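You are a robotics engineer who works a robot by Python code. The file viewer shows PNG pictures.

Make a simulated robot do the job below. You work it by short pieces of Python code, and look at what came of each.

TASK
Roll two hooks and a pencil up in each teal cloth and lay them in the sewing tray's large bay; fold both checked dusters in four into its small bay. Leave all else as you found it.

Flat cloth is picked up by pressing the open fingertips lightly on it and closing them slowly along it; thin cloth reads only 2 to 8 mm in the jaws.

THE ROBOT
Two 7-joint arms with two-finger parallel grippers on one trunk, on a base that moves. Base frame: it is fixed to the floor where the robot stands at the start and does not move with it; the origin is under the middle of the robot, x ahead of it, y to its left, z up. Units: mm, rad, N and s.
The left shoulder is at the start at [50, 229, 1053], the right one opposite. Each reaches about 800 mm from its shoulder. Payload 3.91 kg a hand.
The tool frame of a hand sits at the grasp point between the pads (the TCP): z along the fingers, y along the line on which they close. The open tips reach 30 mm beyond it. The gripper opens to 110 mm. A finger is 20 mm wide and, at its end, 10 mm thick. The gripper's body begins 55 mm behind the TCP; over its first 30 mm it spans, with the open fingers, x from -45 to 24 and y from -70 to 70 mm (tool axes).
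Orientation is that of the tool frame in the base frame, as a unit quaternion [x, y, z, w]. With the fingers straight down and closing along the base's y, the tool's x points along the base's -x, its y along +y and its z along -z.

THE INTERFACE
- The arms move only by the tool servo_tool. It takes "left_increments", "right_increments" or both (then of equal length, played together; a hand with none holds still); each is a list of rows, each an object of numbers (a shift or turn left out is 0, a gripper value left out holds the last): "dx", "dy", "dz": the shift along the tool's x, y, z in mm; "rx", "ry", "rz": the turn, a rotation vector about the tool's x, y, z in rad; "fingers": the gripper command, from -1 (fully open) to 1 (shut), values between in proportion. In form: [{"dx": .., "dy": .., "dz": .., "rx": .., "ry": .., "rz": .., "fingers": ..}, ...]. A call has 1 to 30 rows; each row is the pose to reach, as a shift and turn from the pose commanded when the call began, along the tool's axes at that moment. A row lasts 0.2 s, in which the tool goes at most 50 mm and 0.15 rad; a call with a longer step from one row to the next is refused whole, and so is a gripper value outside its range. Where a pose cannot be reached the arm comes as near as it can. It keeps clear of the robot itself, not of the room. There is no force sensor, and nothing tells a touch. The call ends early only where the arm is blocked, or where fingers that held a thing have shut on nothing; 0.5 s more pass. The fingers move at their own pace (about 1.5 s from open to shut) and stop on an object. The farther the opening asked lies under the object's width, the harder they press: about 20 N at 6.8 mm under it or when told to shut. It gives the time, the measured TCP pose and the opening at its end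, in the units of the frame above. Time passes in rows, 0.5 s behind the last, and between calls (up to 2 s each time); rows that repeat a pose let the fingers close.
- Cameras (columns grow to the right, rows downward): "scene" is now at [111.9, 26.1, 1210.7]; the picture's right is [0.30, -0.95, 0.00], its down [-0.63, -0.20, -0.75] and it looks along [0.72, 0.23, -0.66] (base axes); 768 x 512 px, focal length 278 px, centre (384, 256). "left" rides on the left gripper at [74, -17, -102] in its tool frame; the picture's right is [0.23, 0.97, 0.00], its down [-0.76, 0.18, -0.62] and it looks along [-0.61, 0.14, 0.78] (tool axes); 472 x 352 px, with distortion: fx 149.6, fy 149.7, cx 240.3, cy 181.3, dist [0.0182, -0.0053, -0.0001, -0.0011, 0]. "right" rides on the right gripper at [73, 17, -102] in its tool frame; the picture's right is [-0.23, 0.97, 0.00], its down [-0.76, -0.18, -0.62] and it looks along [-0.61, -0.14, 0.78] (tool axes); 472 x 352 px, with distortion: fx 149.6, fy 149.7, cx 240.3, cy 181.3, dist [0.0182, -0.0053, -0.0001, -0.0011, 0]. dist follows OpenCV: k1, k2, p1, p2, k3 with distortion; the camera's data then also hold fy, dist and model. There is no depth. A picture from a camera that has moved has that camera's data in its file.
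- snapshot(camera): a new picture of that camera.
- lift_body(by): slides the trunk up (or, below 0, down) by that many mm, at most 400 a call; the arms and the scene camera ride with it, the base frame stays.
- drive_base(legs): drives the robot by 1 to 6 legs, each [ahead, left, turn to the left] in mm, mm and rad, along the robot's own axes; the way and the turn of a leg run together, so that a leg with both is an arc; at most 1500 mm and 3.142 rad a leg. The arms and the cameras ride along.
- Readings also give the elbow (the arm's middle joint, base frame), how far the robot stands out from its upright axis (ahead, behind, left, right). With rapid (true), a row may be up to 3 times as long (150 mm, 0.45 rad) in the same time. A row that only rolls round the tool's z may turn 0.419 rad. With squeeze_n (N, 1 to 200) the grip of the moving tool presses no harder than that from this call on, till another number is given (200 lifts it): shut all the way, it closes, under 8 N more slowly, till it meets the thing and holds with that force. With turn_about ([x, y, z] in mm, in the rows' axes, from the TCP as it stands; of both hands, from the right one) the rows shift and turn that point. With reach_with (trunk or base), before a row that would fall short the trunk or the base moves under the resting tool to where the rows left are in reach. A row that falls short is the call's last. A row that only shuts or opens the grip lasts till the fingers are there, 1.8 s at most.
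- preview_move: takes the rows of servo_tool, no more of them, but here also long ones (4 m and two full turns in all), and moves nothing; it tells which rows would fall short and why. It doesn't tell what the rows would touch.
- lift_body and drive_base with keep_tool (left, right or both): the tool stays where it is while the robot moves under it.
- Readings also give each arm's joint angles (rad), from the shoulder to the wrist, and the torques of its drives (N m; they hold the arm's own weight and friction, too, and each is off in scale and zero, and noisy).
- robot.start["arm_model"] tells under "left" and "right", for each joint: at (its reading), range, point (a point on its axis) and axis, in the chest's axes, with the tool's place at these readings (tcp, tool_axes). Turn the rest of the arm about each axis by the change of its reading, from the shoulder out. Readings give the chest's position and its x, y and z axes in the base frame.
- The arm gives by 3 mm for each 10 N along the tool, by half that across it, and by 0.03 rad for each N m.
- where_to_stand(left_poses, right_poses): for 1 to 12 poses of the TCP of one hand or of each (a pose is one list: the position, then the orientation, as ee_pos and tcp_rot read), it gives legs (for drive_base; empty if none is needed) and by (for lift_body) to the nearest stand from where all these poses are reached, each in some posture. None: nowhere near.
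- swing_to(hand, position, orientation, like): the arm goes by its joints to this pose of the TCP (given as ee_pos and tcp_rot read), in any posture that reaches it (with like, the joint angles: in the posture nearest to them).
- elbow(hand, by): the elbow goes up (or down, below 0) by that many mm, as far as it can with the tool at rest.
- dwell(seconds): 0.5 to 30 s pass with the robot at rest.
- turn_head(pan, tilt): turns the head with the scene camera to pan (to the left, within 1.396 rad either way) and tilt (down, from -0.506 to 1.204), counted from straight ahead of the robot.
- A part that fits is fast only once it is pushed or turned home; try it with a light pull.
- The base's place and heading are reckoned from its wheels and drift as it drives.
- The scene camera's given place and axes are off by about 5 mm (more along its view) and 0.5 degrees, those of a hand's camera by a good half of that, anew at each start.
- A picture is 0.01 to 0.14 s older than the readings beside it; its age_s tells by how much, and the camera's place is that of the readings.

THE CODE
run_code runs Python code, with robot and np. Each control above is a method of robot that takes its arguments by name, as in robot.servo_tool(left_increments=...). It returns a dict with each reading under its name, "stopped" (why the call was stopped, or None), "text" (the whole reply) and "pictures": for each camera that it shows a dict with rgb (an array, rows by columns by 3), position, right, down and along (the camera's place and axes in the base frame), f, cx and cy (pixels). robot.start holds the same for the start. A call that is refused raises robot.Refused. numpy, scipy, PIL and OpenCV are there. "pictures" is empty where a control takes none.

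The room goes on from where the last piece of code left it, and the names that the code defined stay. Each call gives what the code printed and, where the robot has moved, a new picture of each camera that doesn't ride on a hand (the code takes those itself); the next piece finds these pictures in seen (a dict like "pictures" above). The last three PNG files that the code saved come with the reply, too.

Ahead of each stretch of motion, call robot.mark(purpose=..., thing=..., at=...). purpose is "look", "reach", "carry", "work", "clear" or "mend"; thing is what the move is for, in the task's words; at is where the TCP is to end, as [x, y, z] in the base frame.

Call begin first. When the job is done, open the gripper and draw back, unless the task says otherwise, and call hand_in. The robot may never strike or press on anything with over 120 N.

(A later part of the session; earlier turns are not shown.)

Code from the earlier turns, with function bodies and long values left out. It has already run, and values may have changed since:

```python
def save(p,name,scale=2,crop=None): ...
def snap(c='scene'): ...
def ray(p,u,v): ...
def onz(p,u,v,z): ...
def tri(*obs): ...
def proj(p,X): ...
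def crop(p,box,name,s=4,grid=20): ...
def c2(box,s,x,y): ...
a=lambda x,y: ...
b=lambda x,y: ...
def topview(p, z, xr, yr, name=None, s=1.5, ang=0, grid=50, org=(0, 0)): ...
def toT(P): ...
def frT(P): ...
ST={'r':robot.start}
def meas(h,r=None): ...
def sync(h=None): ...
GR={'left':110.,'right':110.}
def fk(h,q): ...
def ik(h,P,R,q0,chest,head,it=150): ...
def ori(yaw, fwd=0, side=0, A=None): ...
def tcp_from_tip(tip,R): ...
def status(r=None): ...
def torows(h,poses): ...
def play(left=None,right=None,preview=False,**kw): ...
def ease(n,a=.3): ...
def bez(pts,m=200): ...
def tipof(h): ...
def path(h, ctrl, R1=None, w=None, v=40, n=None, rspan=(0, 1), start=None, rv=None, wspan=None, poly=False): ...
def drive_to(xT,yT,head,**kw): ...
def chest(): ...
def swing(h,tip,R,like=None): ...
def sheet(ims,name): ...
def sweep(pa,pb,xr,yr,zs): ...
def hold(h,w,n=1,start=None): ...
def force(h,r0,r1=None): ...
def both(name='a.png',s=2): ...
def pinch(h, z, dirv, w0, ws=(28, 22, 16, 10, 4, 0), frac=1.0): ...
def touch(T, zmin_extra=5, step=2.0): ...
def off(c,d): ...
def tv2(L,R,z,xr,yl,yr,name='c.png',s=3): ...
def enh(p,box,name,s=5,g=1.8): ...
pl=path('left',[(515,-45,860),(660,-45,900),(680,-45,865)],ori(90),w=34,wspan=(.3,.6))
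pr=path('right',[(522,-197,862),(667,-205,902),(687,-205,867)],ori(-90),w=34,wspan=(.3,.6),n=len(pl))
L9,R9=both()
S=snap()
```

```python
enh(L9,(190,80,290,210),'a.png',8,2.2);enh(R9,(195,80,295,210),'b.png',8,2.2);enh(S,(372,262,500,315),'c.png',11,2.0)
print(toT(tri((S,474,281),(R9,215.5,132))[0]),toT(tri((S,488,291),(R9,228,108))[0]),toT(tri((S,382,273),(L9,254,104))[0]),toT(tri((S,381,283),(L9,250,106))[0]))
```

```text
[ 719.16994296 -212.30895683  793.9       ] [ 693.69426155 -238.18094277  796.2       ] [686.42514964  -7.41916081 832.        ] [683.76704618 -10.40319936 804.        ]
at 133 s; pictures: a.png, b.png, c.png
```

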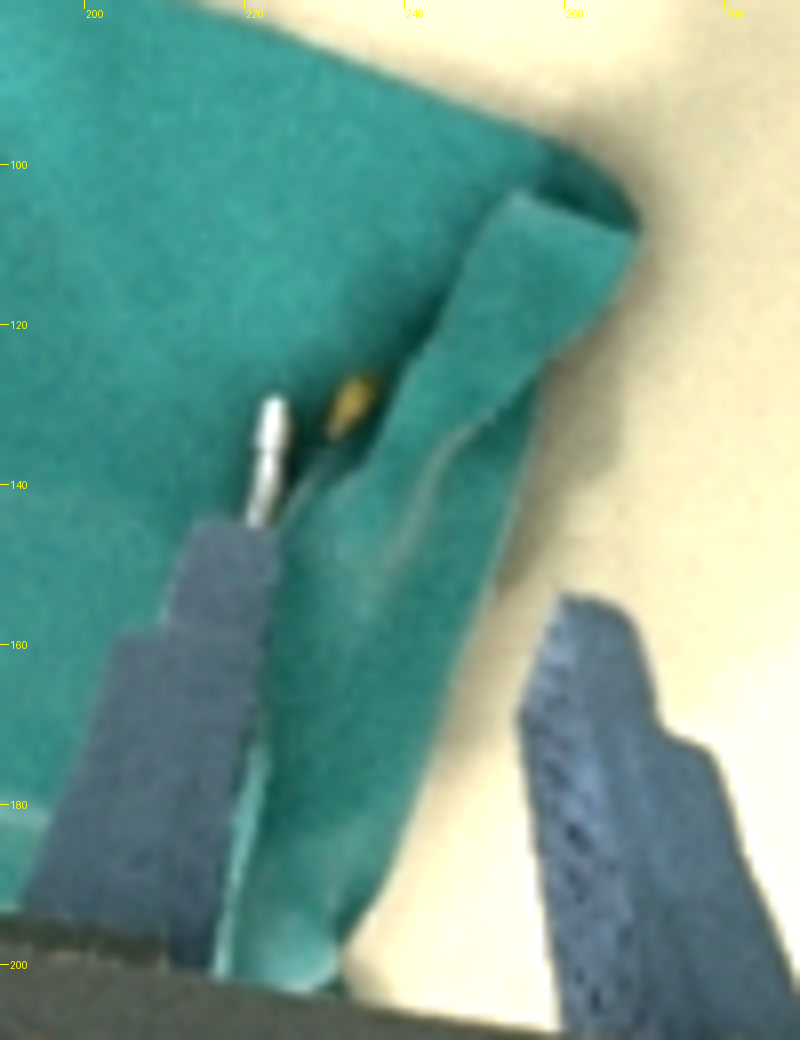

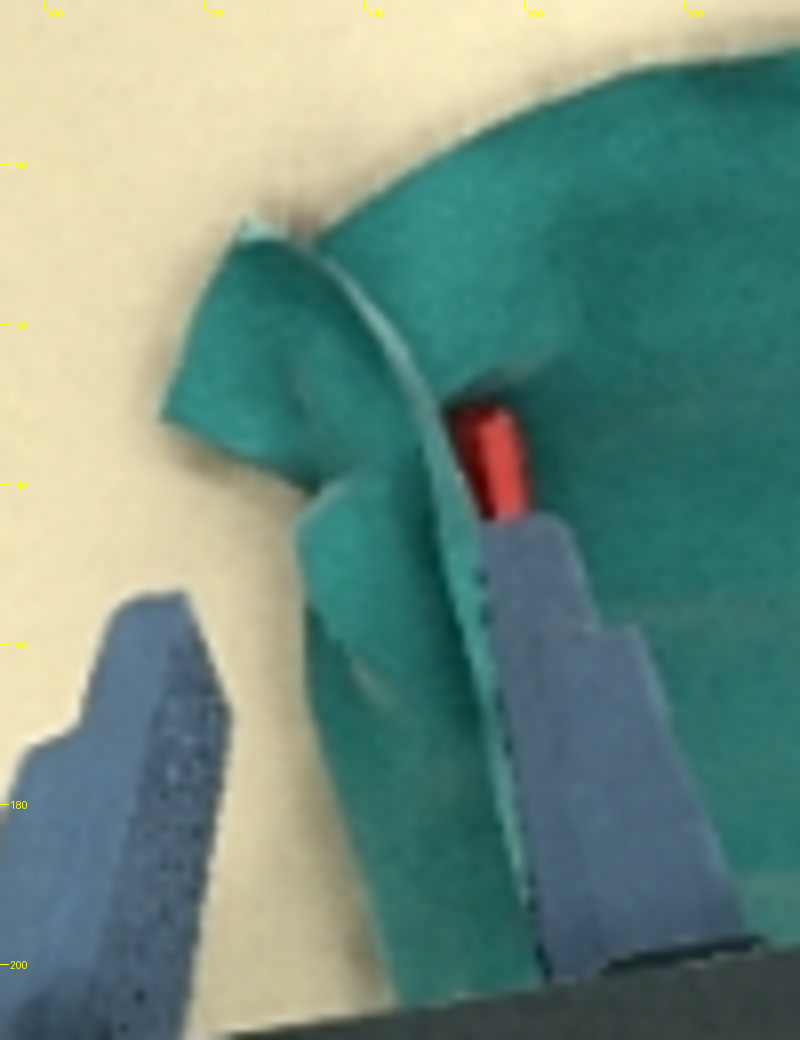

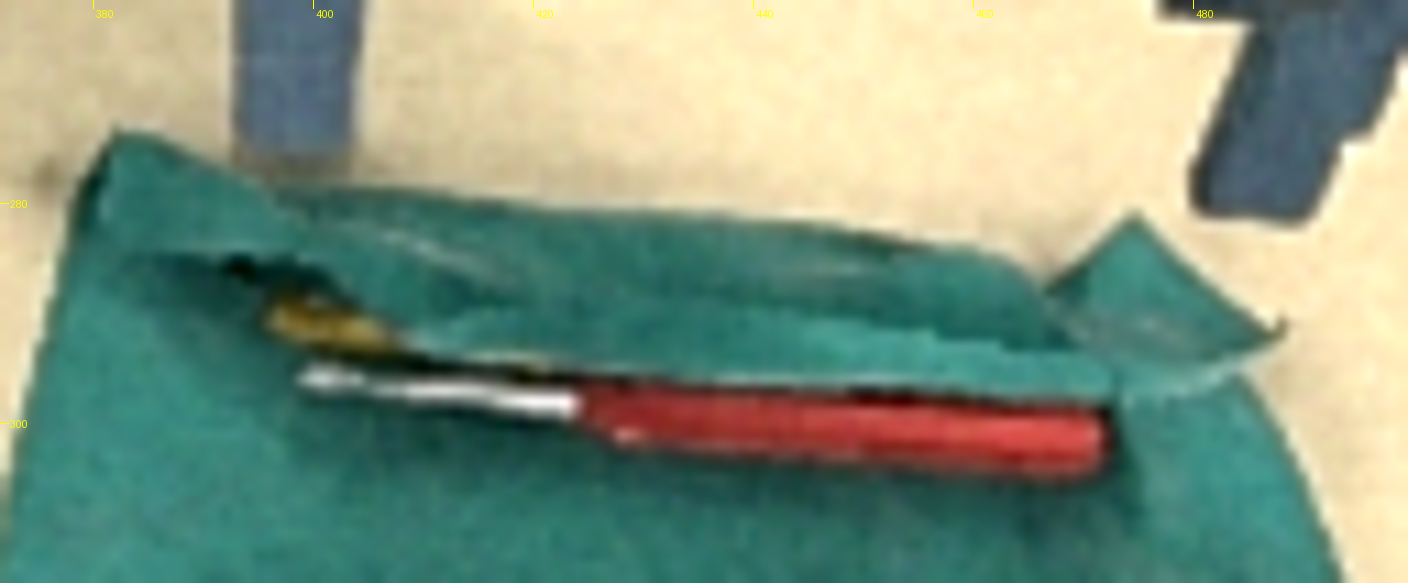

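```python
robot.mark(purpose='work',thing='hooks and pencil in the teal cloth',at=frT([690,-122,812]).round().tolist())
pl=path('left',[(674,-122,865),(674,-122,830),(674,-122,782.5)],w=62,n=8,wspan=(0,.4));pr=path('right',[(672,-262,850)],ori(-90,0,15),n=5)
r0=ST['r'];play(left=pl,right=pr);status();print(force('left',r0))
play(left=pinch('left',782.5,(1,0,0),62,ws=(56,50,44,38,32,27)),squeeze_n=9);status()
L9,R9=both();S=snap();enh(S,(360,250,520,330),'c.png',8,1.6)
```

```text
left tipT [ 674.4 -122.3  782.7] w 62.0 err [ 0.4 -0.2  0.2] 0.003 q [ 1.2   0.03 -1.52  1.3   1.2  -1.5  -0.3 ] tq [18.59, -2.36, 5.43, 3.53, 0.0, -0.01, 0.11]
right tipT [ 671.9 -262.1  850.3] w 34.0 err [-0.2  0.   0.3] 0.007 q [ 1.07  0.95 -1.19  1.85  1.46 -1.42 -0.73] tq [11.86, 1.55, 6.22, 1.57, 0.04, 0.53, 0.03]
t 135.1 stopped None base [236.8, -21.3, 0.184] chest [236.2, -21.7, 1142.5] out [500.0, 300.0, 300.0, 540.0]
[-1.5 -0.4 -0.7]
left tipT [ 691.5 -122.1  782.7] w 40.2 err [0.1 0.  0.2] 0.006 q [ 1.2   0.   -1.51  1.21  1.21 -1.49 -0.37] tq [19.24, -2.94, 5.57, 2.28, -0.03, 0.04, 0.09]
right tipT [ 671.9 -262.   850.3] w 34.0 err [-0.2  0.1  0.3] 0.007 q [ 1.07  0.95 -1.19  1.85  1.46 -1.42 -0.73] tq [11.65, 2.26, 6.09, 1.64, 0.07, 0.44, 0.04]
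t 137.0 stopped None base [236.8, -21.3, 0.184] chest [236.2, -21.7, 1142.5] out [520.0, 300.0, 300.0, 540.0]
at 138 s; pictures: scene, a.png, c.png
```

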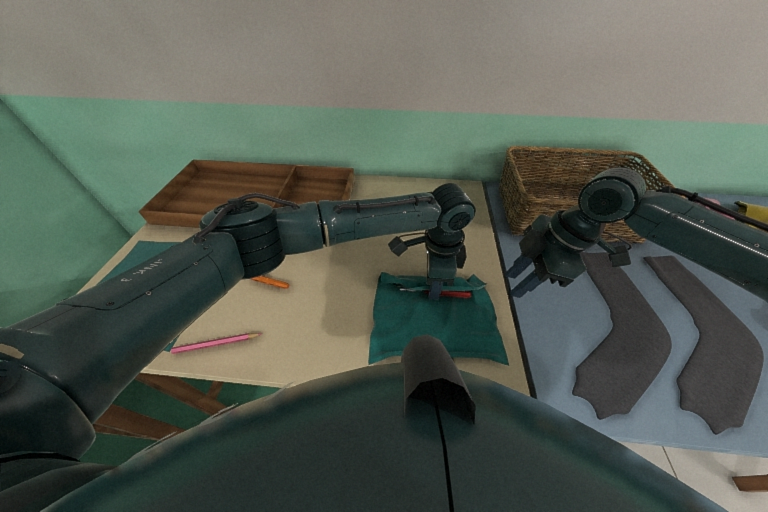

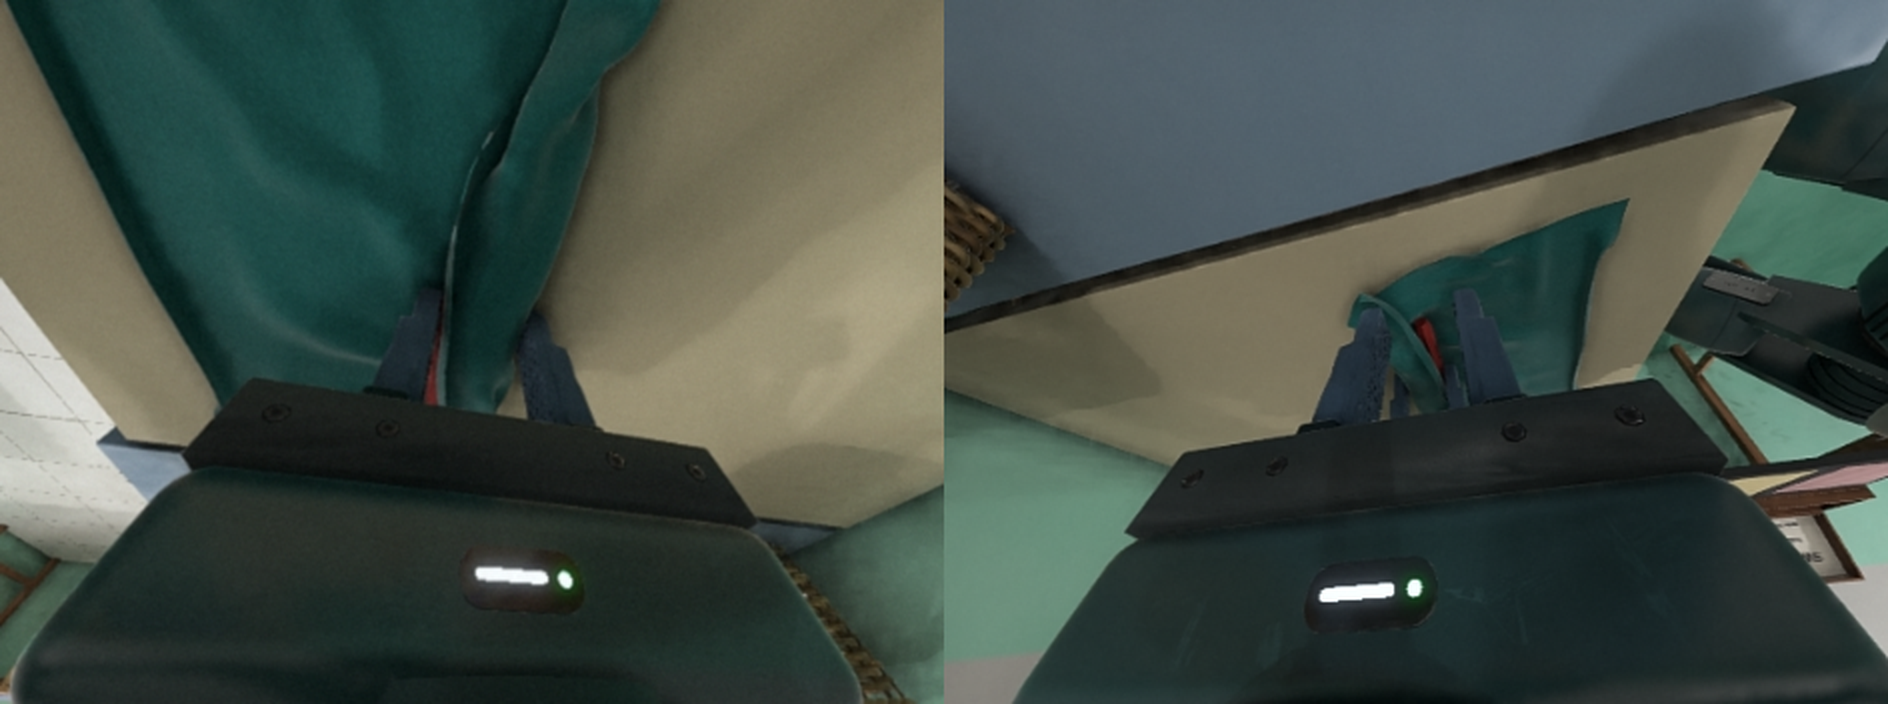

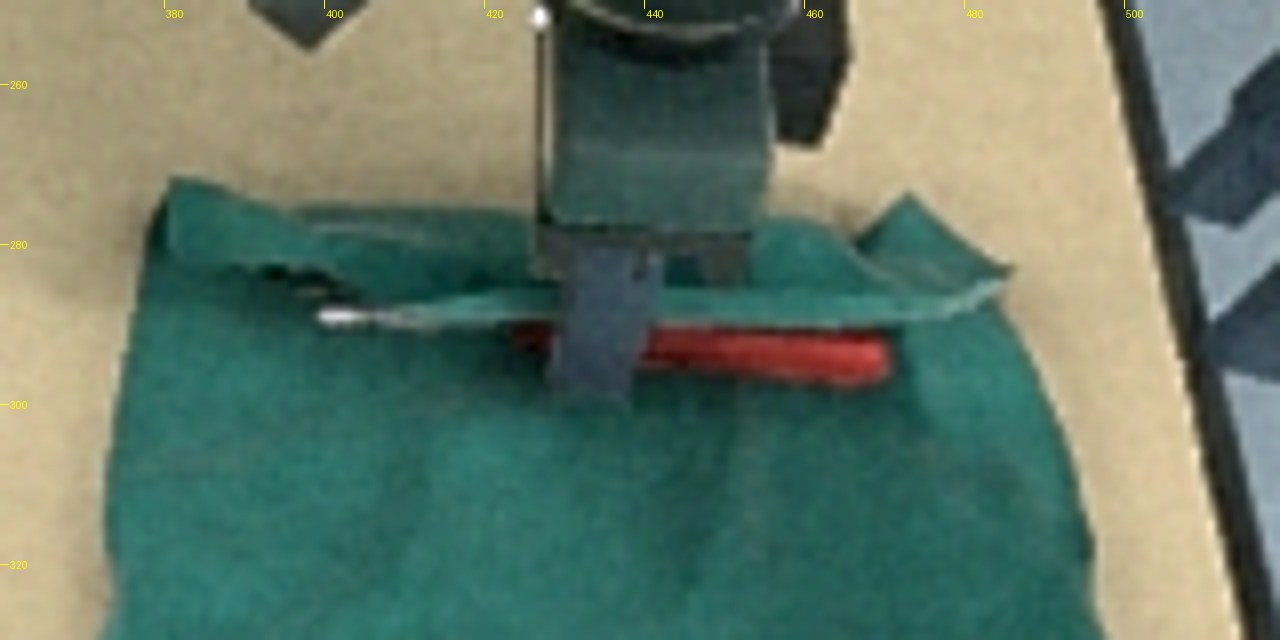

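```python
status()
pl=path('left',[(690,-122,786.5)],ori(90,14),w=20,n=3)
play(left=pl,squeeze_n=18);status()
L9,R9=both();S=snap();enh(S,(360,250,520,330),'c.png',8,1.6)
```

```text
left tipT [ 691.5 -122.1  782.7] w 40.2 err [0.1 0.  0.2] 0.006 q [ 1.2   0.   -1.51  1.21  1.21 -1.49 -0.37] tq [19.24, -2.94, 5.57, 2.28, -0.03, 0.04, 0.09]
right tipT [ 671.9 -262.   850.3] w 34.0 err [-0.2  0.1  0.3] 0.007 q [ 1.07  0.95 -1.19  1.85  1.46 -1.42 -0.73] tq [11.65, 2.26, 6.09, 1.64, 0.07, 0.44, 0.04]
t 137.0 stopped None base [236.8, -21.3, 0.184] chest [236.2, -21.7, 1142.5] out [520.0, 300.0, 300.0, 540.0]
left tipT [ 690.8 -122.1  787.7] w 19.0 err [ 0.6 -0.   1.2] 0.006 q [ 1.21  0.07 -1.59  1.46  0.98 -1.44 -0.14] tq [16.06, -2.28, 5.08, 3.18, 0.1, -0.18, 0.16]
right tipT [ 671.8 -262.1  850.3] w 34.0 err [-0.3  0.   0.3] 0.007 q [ 1.07  0.95 -1.19  1.85  1.46 -1.42 -0.73] tq [11.96, 1.97, 6.23, 1.31, 0.13, 0.48, 0.09]
t 141.3 stopped None base [236.8, -21.3, 0.184] chest [236.1, -21.7, 1142.5] out [500.0, 300.0, 300.0, 540.0]
at 142 s; pictures: scene, a.png, c.png
```

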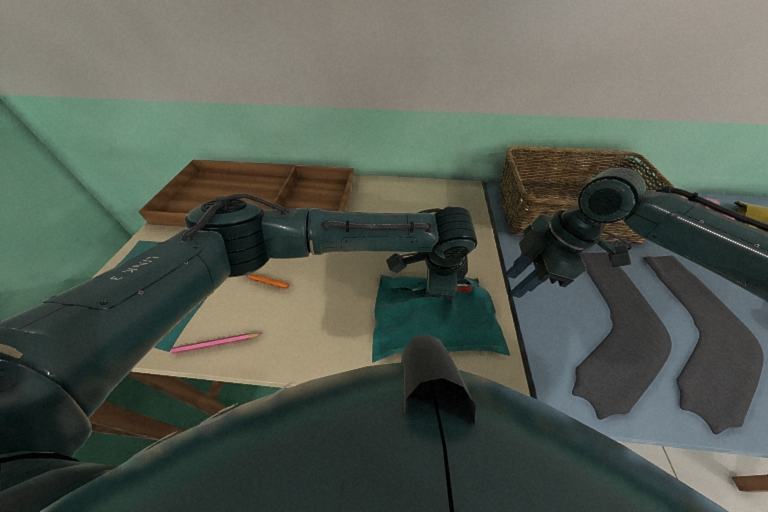

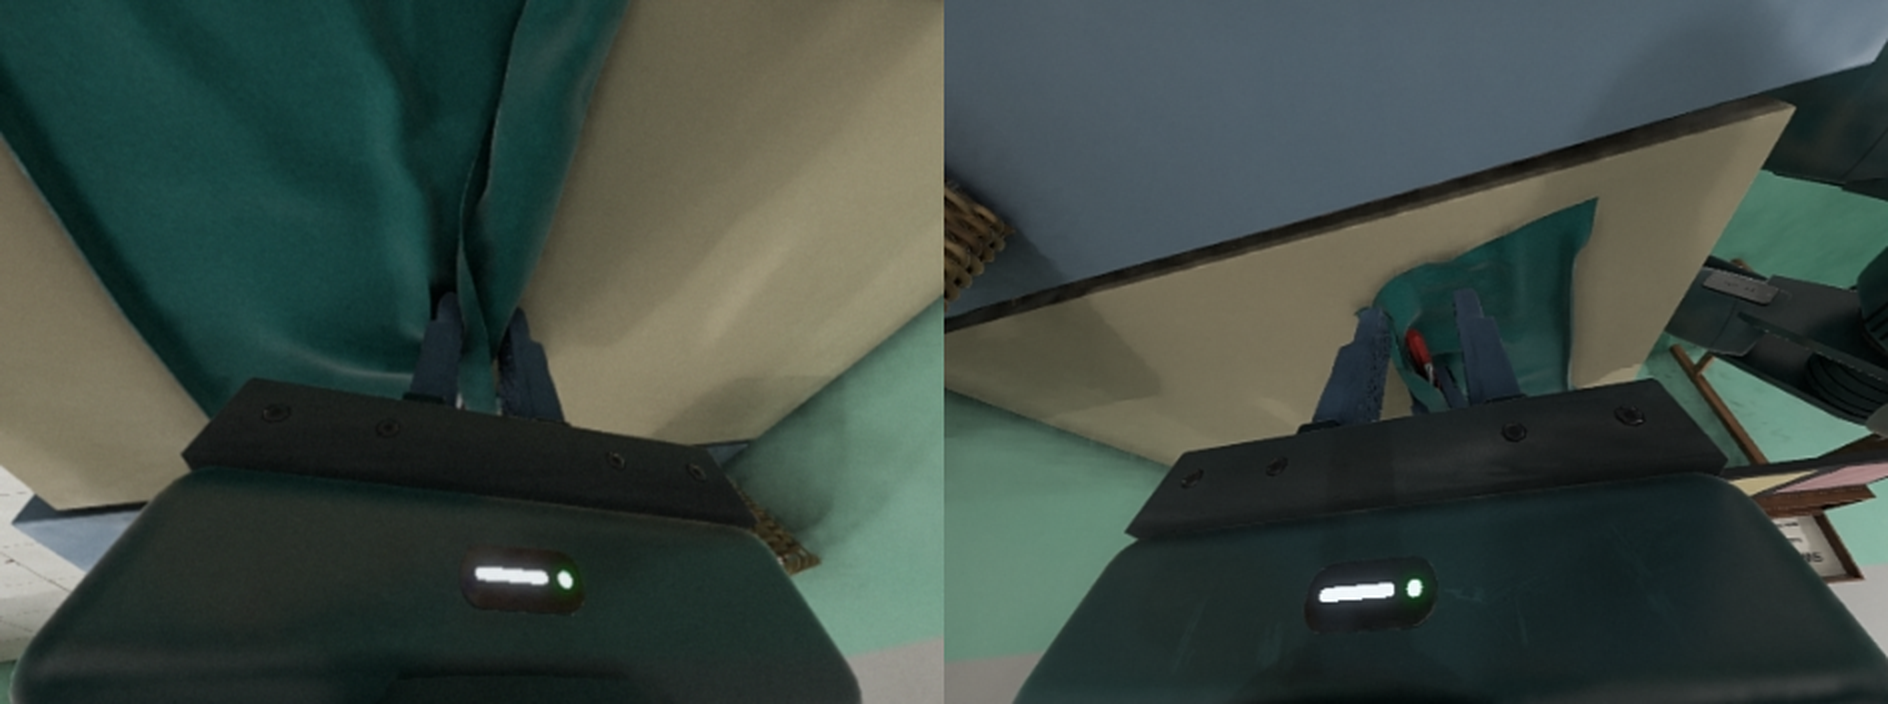

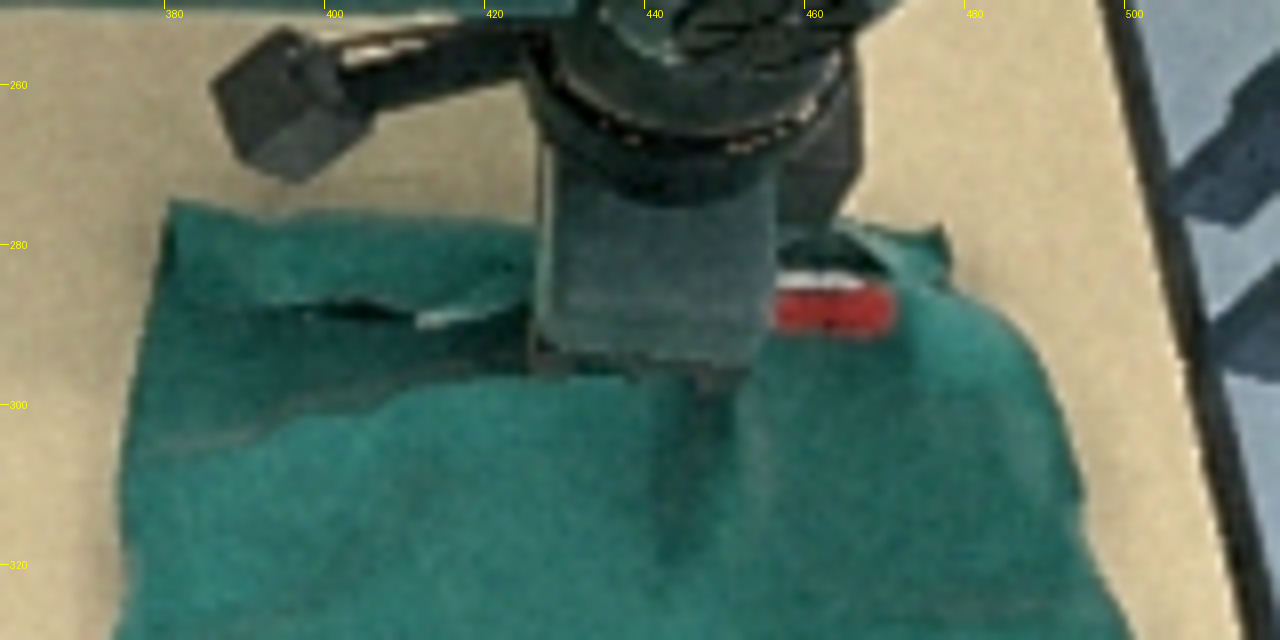

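```python
GR['left']=19
pl=hold('left',25)+hold('left',31);pl+=path('left',[(688,-122,800),(686,-110,840),(680,-50,850)],ori(90),w=38,n=7,start=pl[-1])
pr=hold('right',34,3);pr+=path('right',[(680,-205,852)],ori(-90),n=6)
play(left=pl,right=pr,squeeze_n=200);status()
L9,R9=both();S=snap();enh(S,(360,250,520,370),'b.png',8,1.6);tv2(L9,R9,790,(520,770),(-170,40),(-290,-80))
```

```text
left tipT [680.3 -50.1 850.1] w 37.8 err [ 0.3 -0.   0.1] 0.004 q [ 1.3   0.26 -1.44  1.55  1.3  -1.61 -0.31] tq [18.91, -1.91, 6.03, 1.99, 0.07, -0.02, 0.05]
right tipT [ 680.3 -205.1  851.5] w 34.0 err [ 0.2 -0.  -0.5] 0.003 q [ 1.19  0.65 -1.31  1.78  1.28 -1.66 -0.48] tq [12.61, 0.66, 6.11, 2.03, -0.02, 0.44, 0.01]
t 143.8 stopped None base [236.8, -21.3, 0.184] chest [236.2, -21.7, 1142.6] out [510.0, 300.0, 350.0, 470.0]
at 144 s; pictures: scene, a.png, b.png, c.png
```

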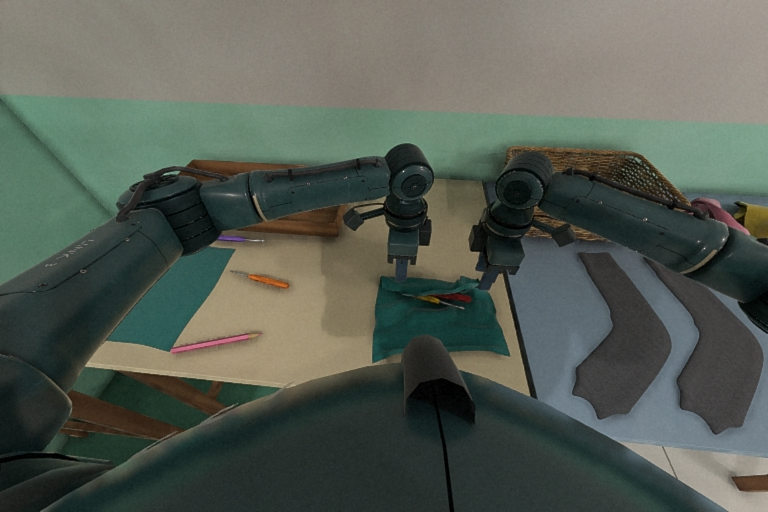

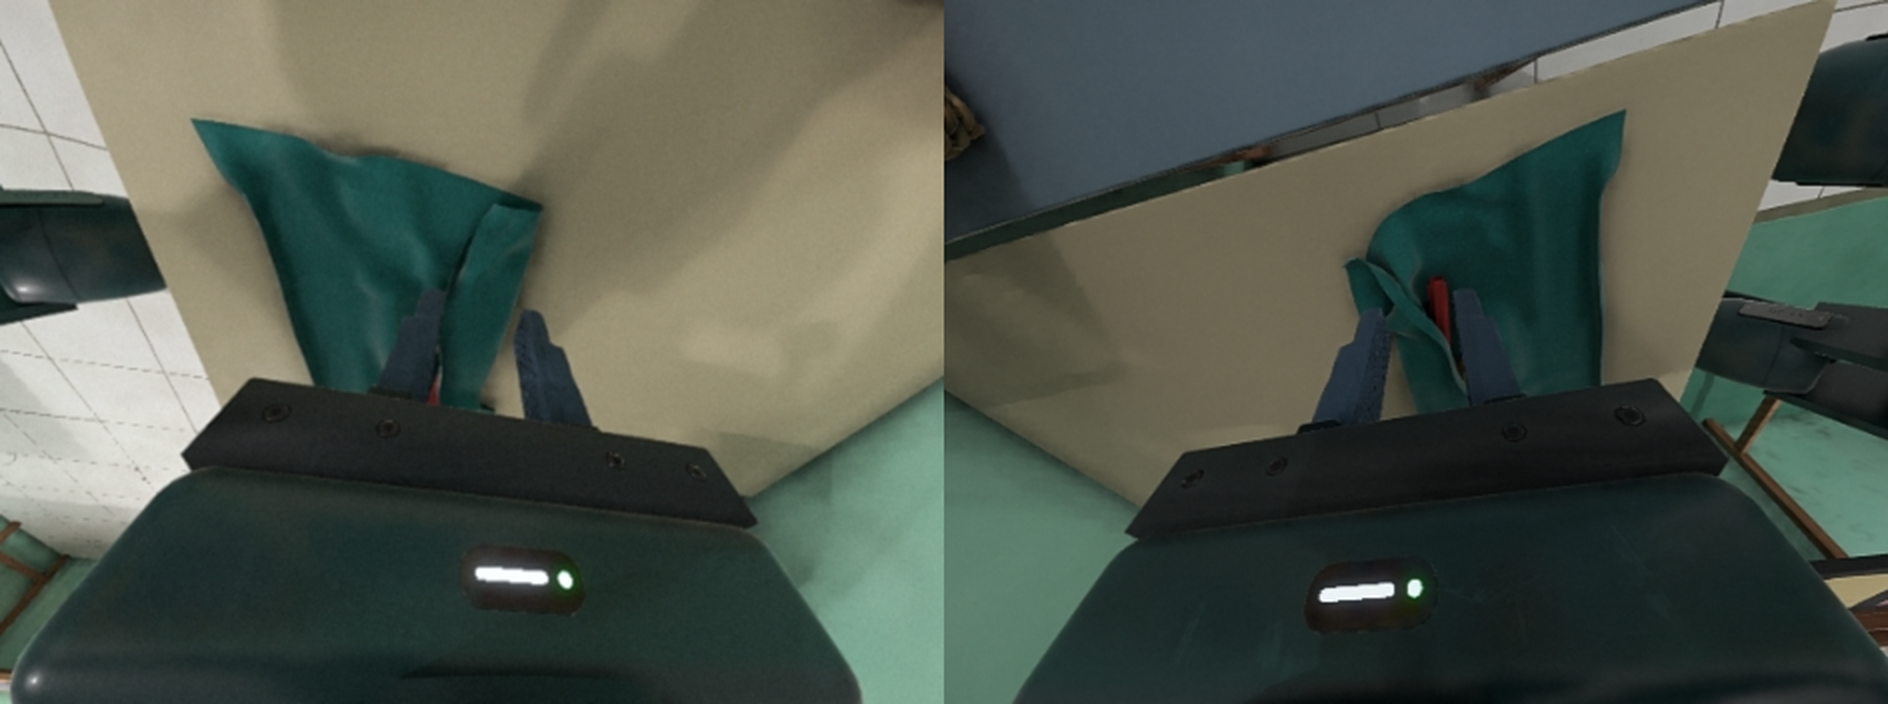

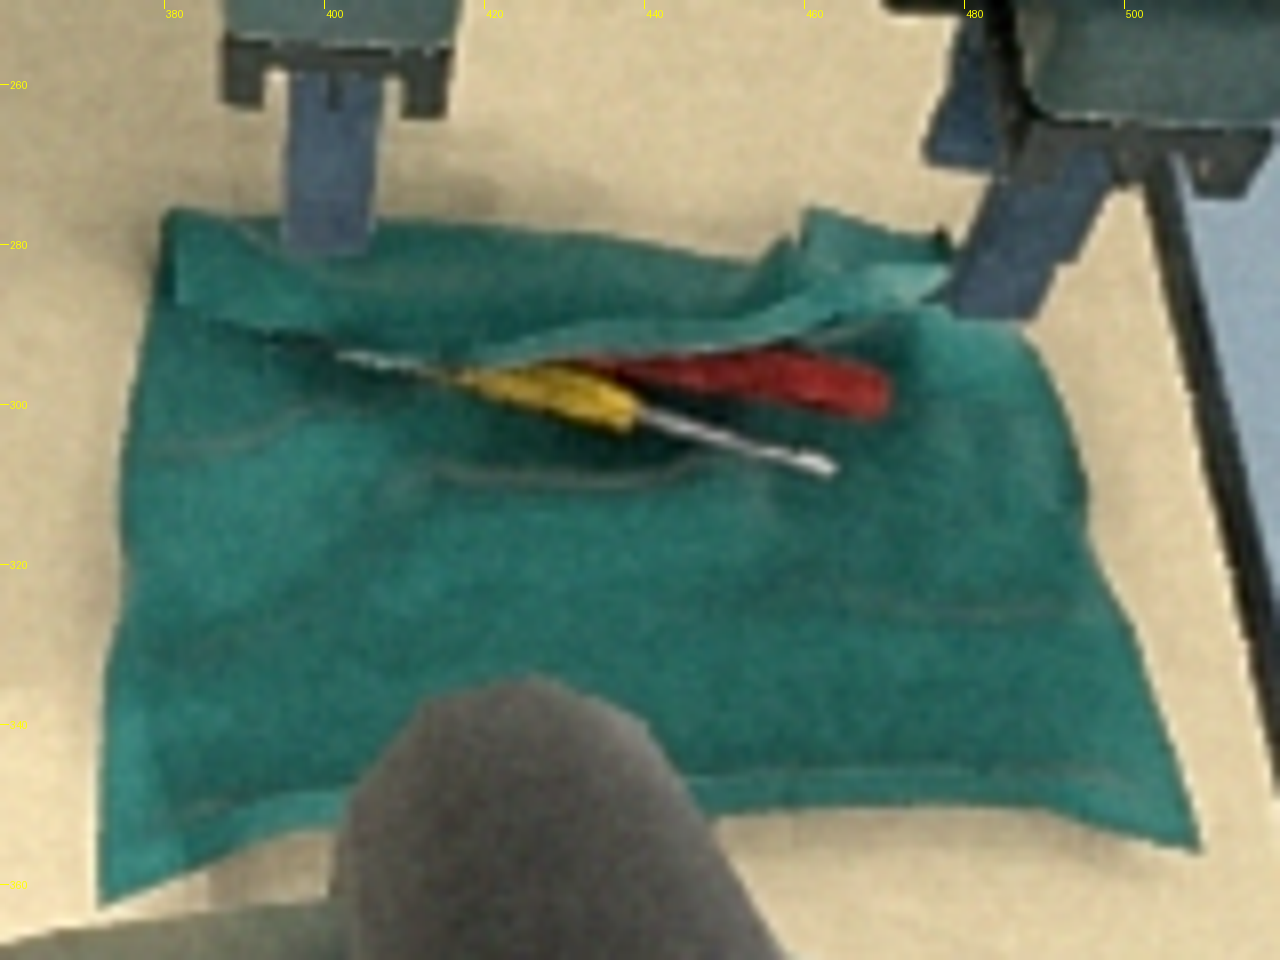

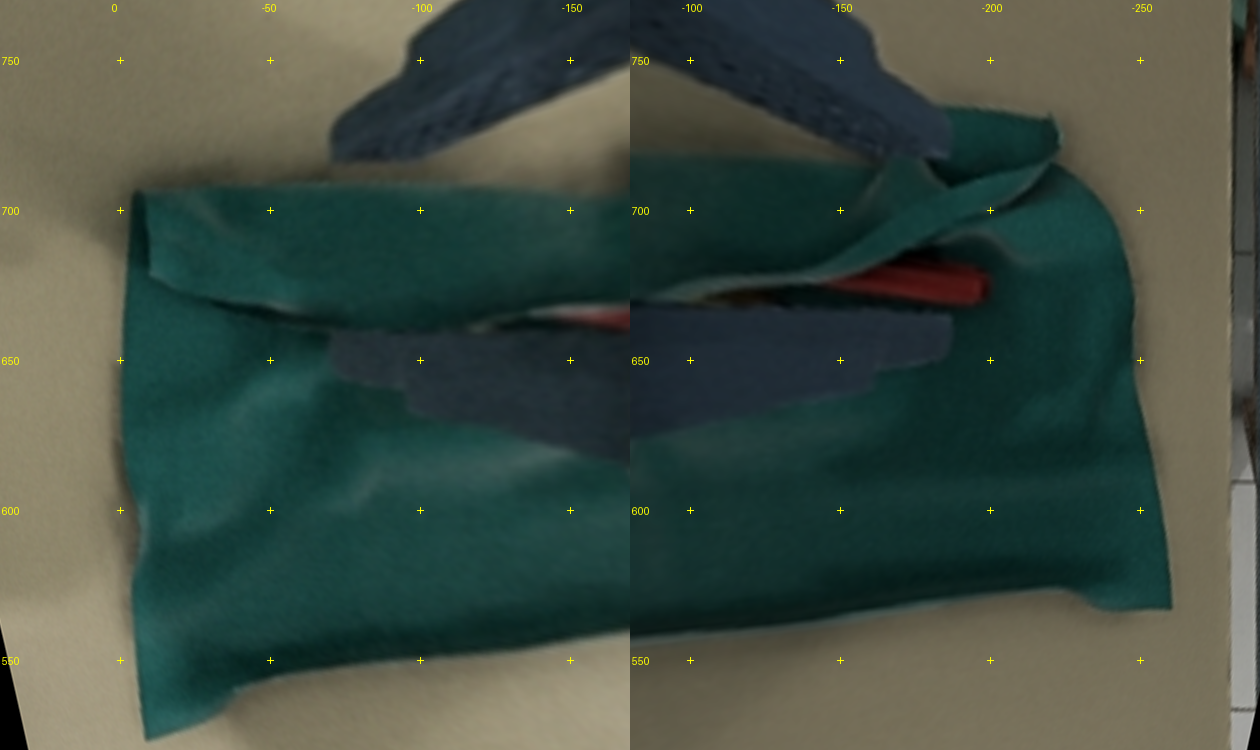

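```python
enh(R9,(190,100,280,210),'a.png',10,2.3);enh(L9,(200,85,290,210),'b.png',8,2.3);enh(S,(420,262,500,312),'c.png',16,2.2)
```

```text
at 144 s; pictures: a.png, b.png, c.png
```

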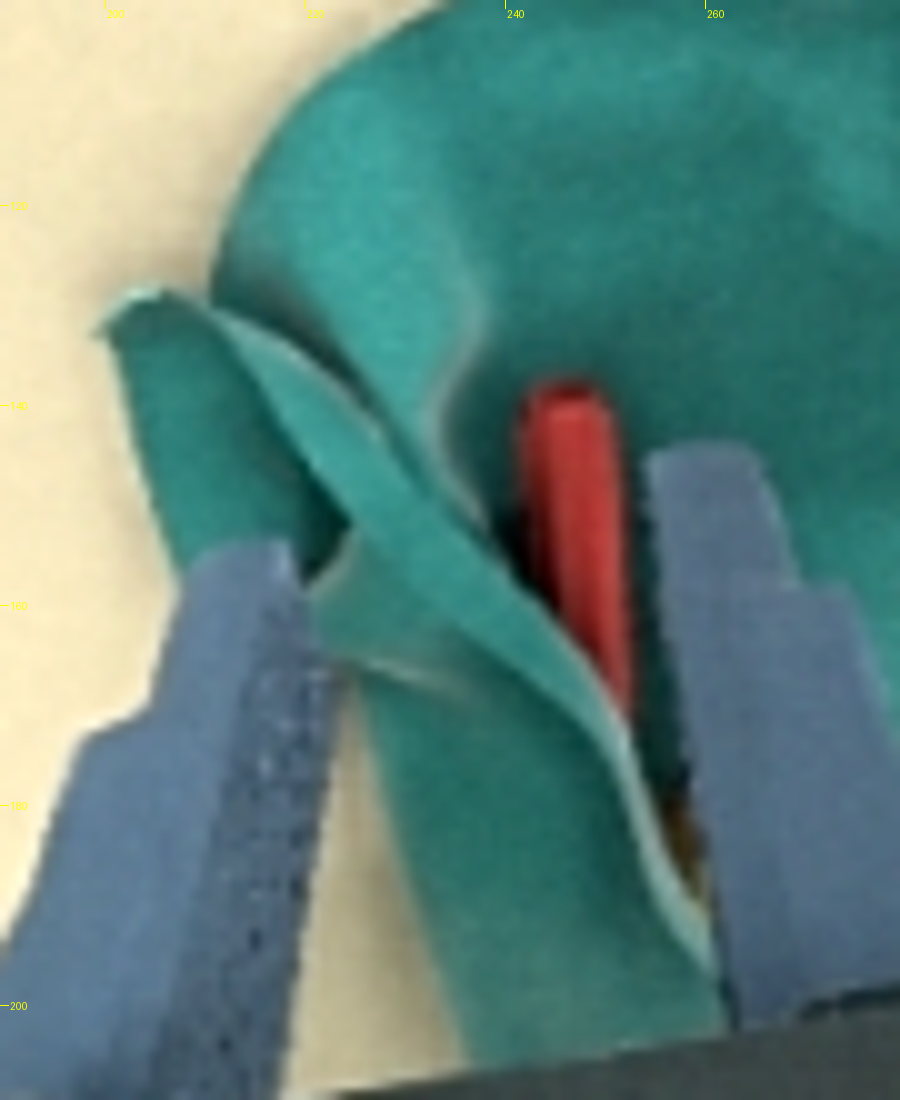

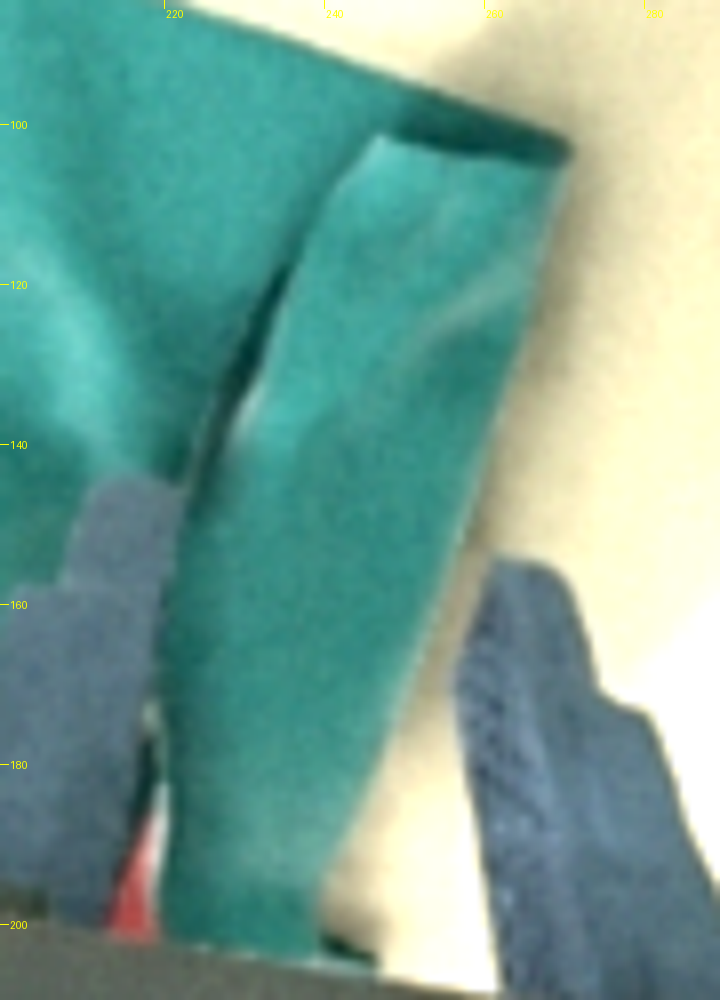

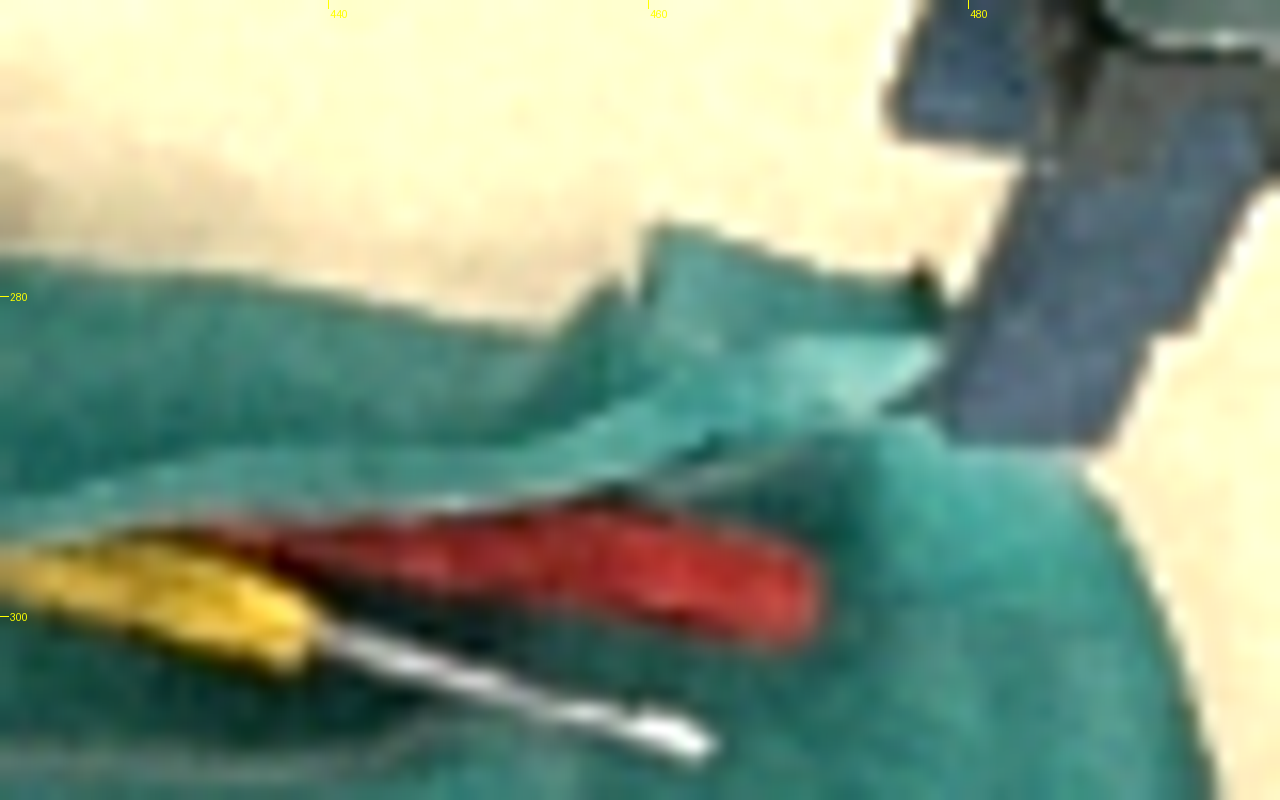

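```python
for a_,b_ in [((476.8,277.3),(198.5,132.5)),((478,282.3),(204,128)),((457.5,279),(219.5,159)),((470,298.5),(245,137.5))]:
    X,e=tri((S,*a_),(R9,*b_));print(toT(X).round(),e)
X,e=tri((S,381,287),(L9,246.5,100.8));print('Lcorner',toT(X).round(),e)
for uv in [(437.5,301.5),(463.5,307.5),(416,296),(401,293.3),(470,298.5)]: print(uv,toT(onz(S,*uv,789)).round())
```

```text
[ 732. -221.  791.] [0.5, 0.5]
[ 724. -224.  785.] [1.5, 1.5]
[ 718. -178.  795.] [1.2, 1.2]
[ 674. -200.  791.] [0.6, 0.6]
Lcorner [678. -10. 797.] [2.1, 2.1]
(437.5, 301.5) [ 661. -133.  789.]
(463.5, 307.5) [ 652. -186.  789.]
(416, 296) [670. -88. 789.]
(401, 293.3) [673. -56. 789.]
(470, 298.5) [ 675. -201.  789.]
at 144 s; pictures: none, as the robot has not moved
```

```python
robot.mark(purpose='mend',thing='teal cloth',at=frT([750,-15,815]).round().tolist())
pl=path('left',[(678,-19,840),(678,-19,805)],w=32,n=4);pr=path('right',[(729,-216,850),(729,-216,807)],w=30,n=4);play(left=pl,right=pr);status()
L9,R9=both();tv2(L9,R9,790,(630,790),(-120,40),(-290,-130),s=4)
```

```text
left tipT [678.2 -18.9 805.1] w 31.8 err [0.2 0.2 0.1] 0.005 q [ 1.22  0.35 -1.48  1.58  1.24 -1.54 -0.35] tq [18.05, -0.82, 5.89, 3.07, -0.03, 0.05, 0.15]
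right tipT [ 728.4 -216.2  805.9] w 30.0 err [-0.6 -0.2 -1.1] 0.002 q [ 1.16  0.58 -1.33  1.52  1.23 -1.56 -0.66] tq [14.04, 0.48, 6.34, 2.4, -0.14, 0.34, 0.12]
t 145.1 stopped None base [236.8, -21.3, 0.184] chest [236.2, -21.7, 1142.6] out [550.0, 300.0, 380.0, 450.0]
at 145 s; pictures: scene, a.png, c.png
```

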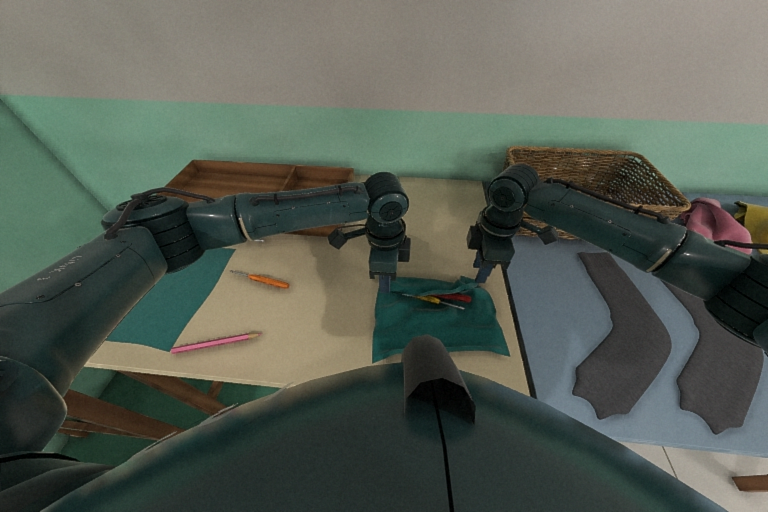

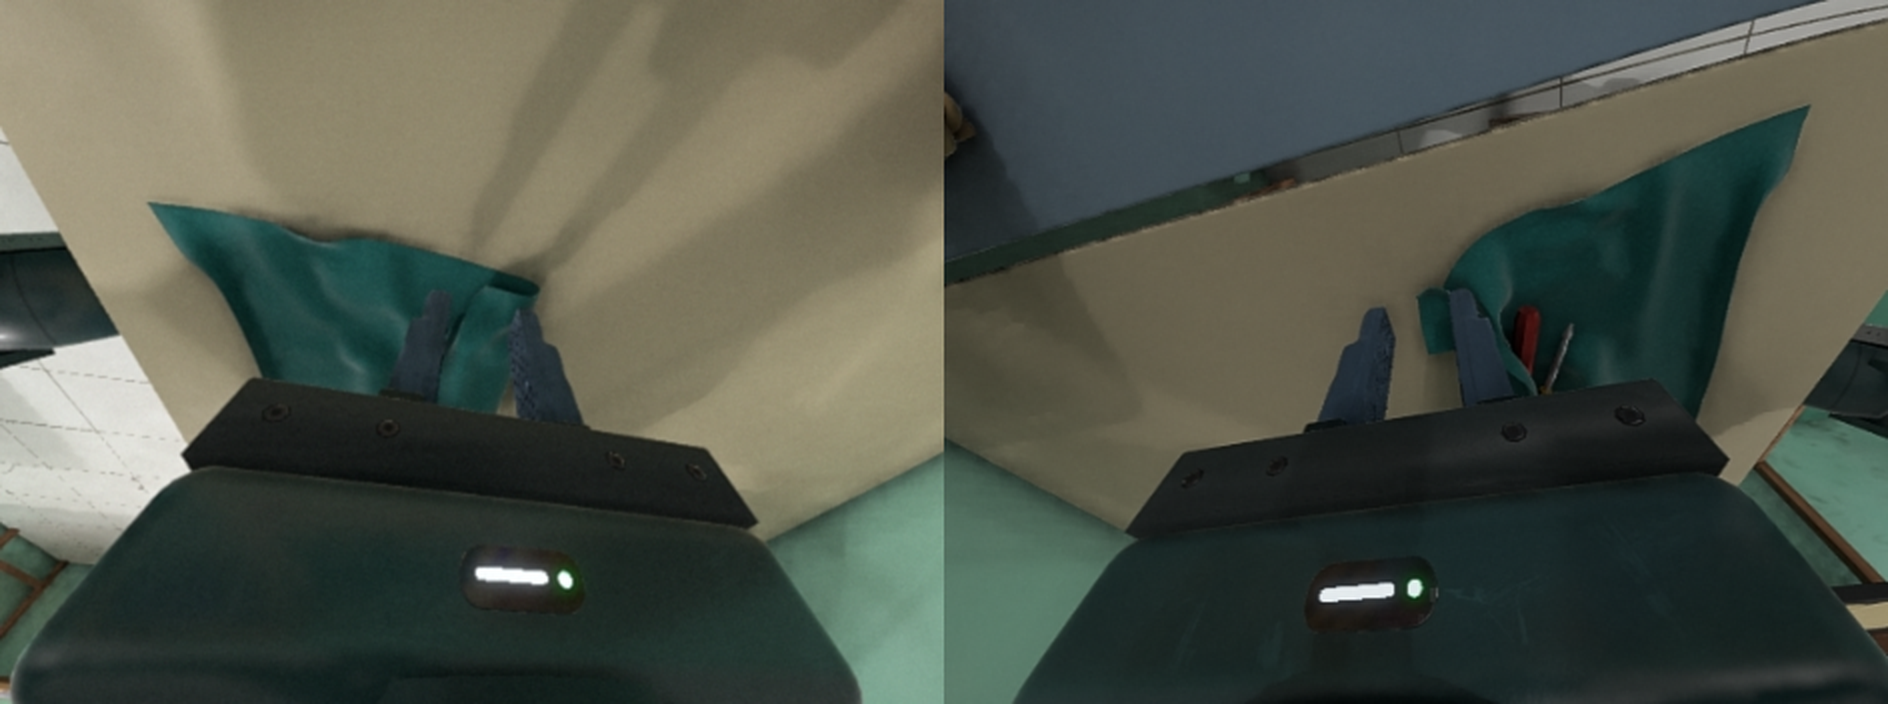

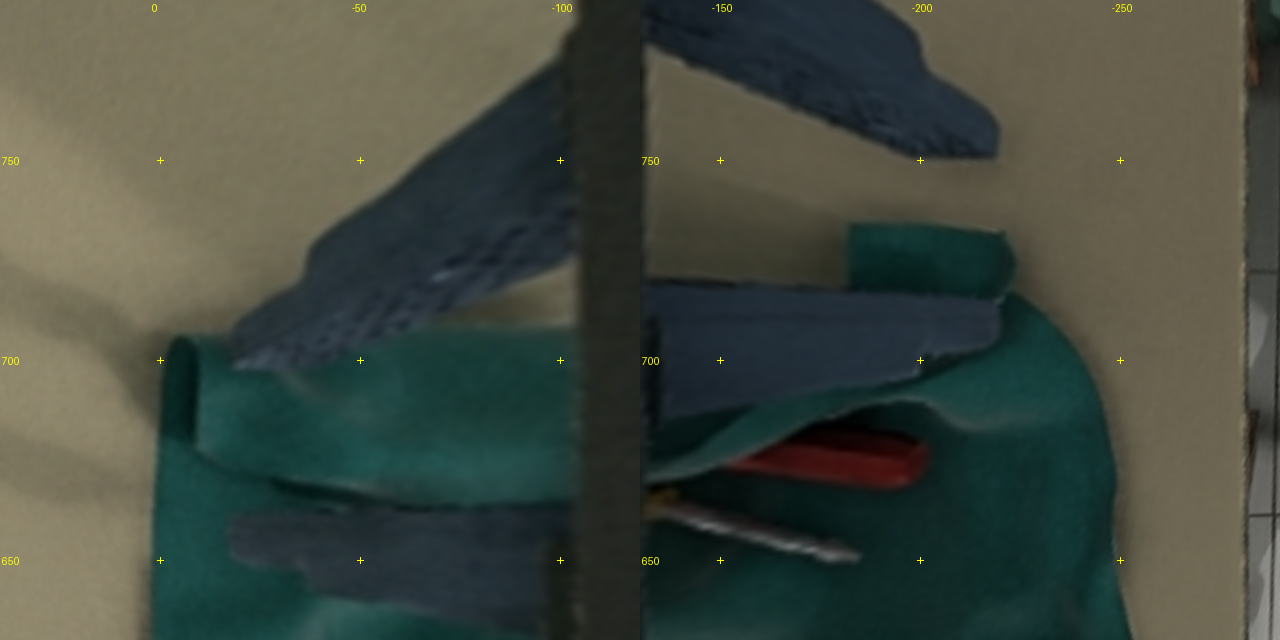

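```python
r0=ST['r'];play(left=path('left',[(678,-19,782.5)],n=3),right=path('right',[(729,-213,783.5)],n=3));print(force('left',r0),force('right',r0));status()
play(left=pinch('left',782.5,(1,0,0),32,ws=(25,18,11,0)),right=pinch('right',783.5,(-1,0,0),30,ws=(23,17,11,0)));status()
if min(ST['r']['left_grip_width'],ST['r']['right_grip_width'])>.5:
    play(left=path('left',[(700,-17,805),(712,-16,812)],n=4),right=path('right',[(722,-218,805),(730,-226,812)],n=4));status()
L9,R9=both();S=snap();enh(S,(360,240,520,360),'b.png',8,1.6)
```

```text
[ 0.2 -0.3  0. ] [-0.5  0.4 -1.8]
left tipT [678.  -19.  782.9] w 31.8 err [-0.   0.1  0.4] 0.004 q [ 1.18  0.34 -1.5   1.55  1.21 -1.5  -0.36] tq [18.43, -1.5, 5.89, 2.89, -0.06, 0.1, 0.08]
right tipT [ 728.9 -213.3  783.5] w 30.0 err [-0.1 -0.2  0. ] 0.003 q [ 1.13  0.56 -1.37  1.48  1.21 -1.5  -0.66] tq [13.36, -0.45, 5.62, 2.16, -0.02, 0.29, 0.09]
t 146.2 stopped None base [236.8, -21.3, 0.184] chest [235.9, -21.7, 1142.7] out [550.0, 300.0, 380.0, 450.0]
left tipT [692.5 -18.8 782.8] w 2.2 err [0.1 0.3 0.3] 0.004 q [ 1.19  0.32 -1.49  1.49  1.22 -1.49 -0.41] tq [18.69, -0.64, 5.48, 2.91, -0.02, 0.11, 0.13]
right tipT [ 715.2 -213.5  783.9] w 2.0 err [-0.3 -0.5  0.4] 0.0 q [ 1.12  0.59 -1.37  1.55  1.2  -1.51 -0.63] tq [12.36, -0.17, 5.05, 1.64, -0.18, 0.34, 0.0]
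t 147.8 stopped None base [236.8, -21.3, 0.184] chest [235.8, -21.8, 1142.6] out [540.0, 300.0, 370.0, 450.0]
left tipT [712.4 -16.4 812.4] w 2.2 err [ 0.5 -0.3  0.4] 0.004 q [ 1.26  0.31 -1.48  1.44  1.28 -1.52 -0.45] tq [19.9, -1.38, 5.79, 2.12, -0.05, -0.04, 0.05]
right tipT [ 729.7 -226.6  812.4] w 2.0 err [-0.2 -0.6  0.4] 0.003 q [ 1.17  0.6  -1.34  1.53  1.25 -1.56 -0.67] tq [14.31, 0.86, 6.34, 1.46, -0.03, 0.26, 0.03]
t 149.0 stopped None base [236.8, -21.3, 0.184] chest [236.1, -21.9, 1141.8] out [550.0, 300.0, 370.0, 460.0]
at 150 s; pictures: scene, a.png, b.png
```

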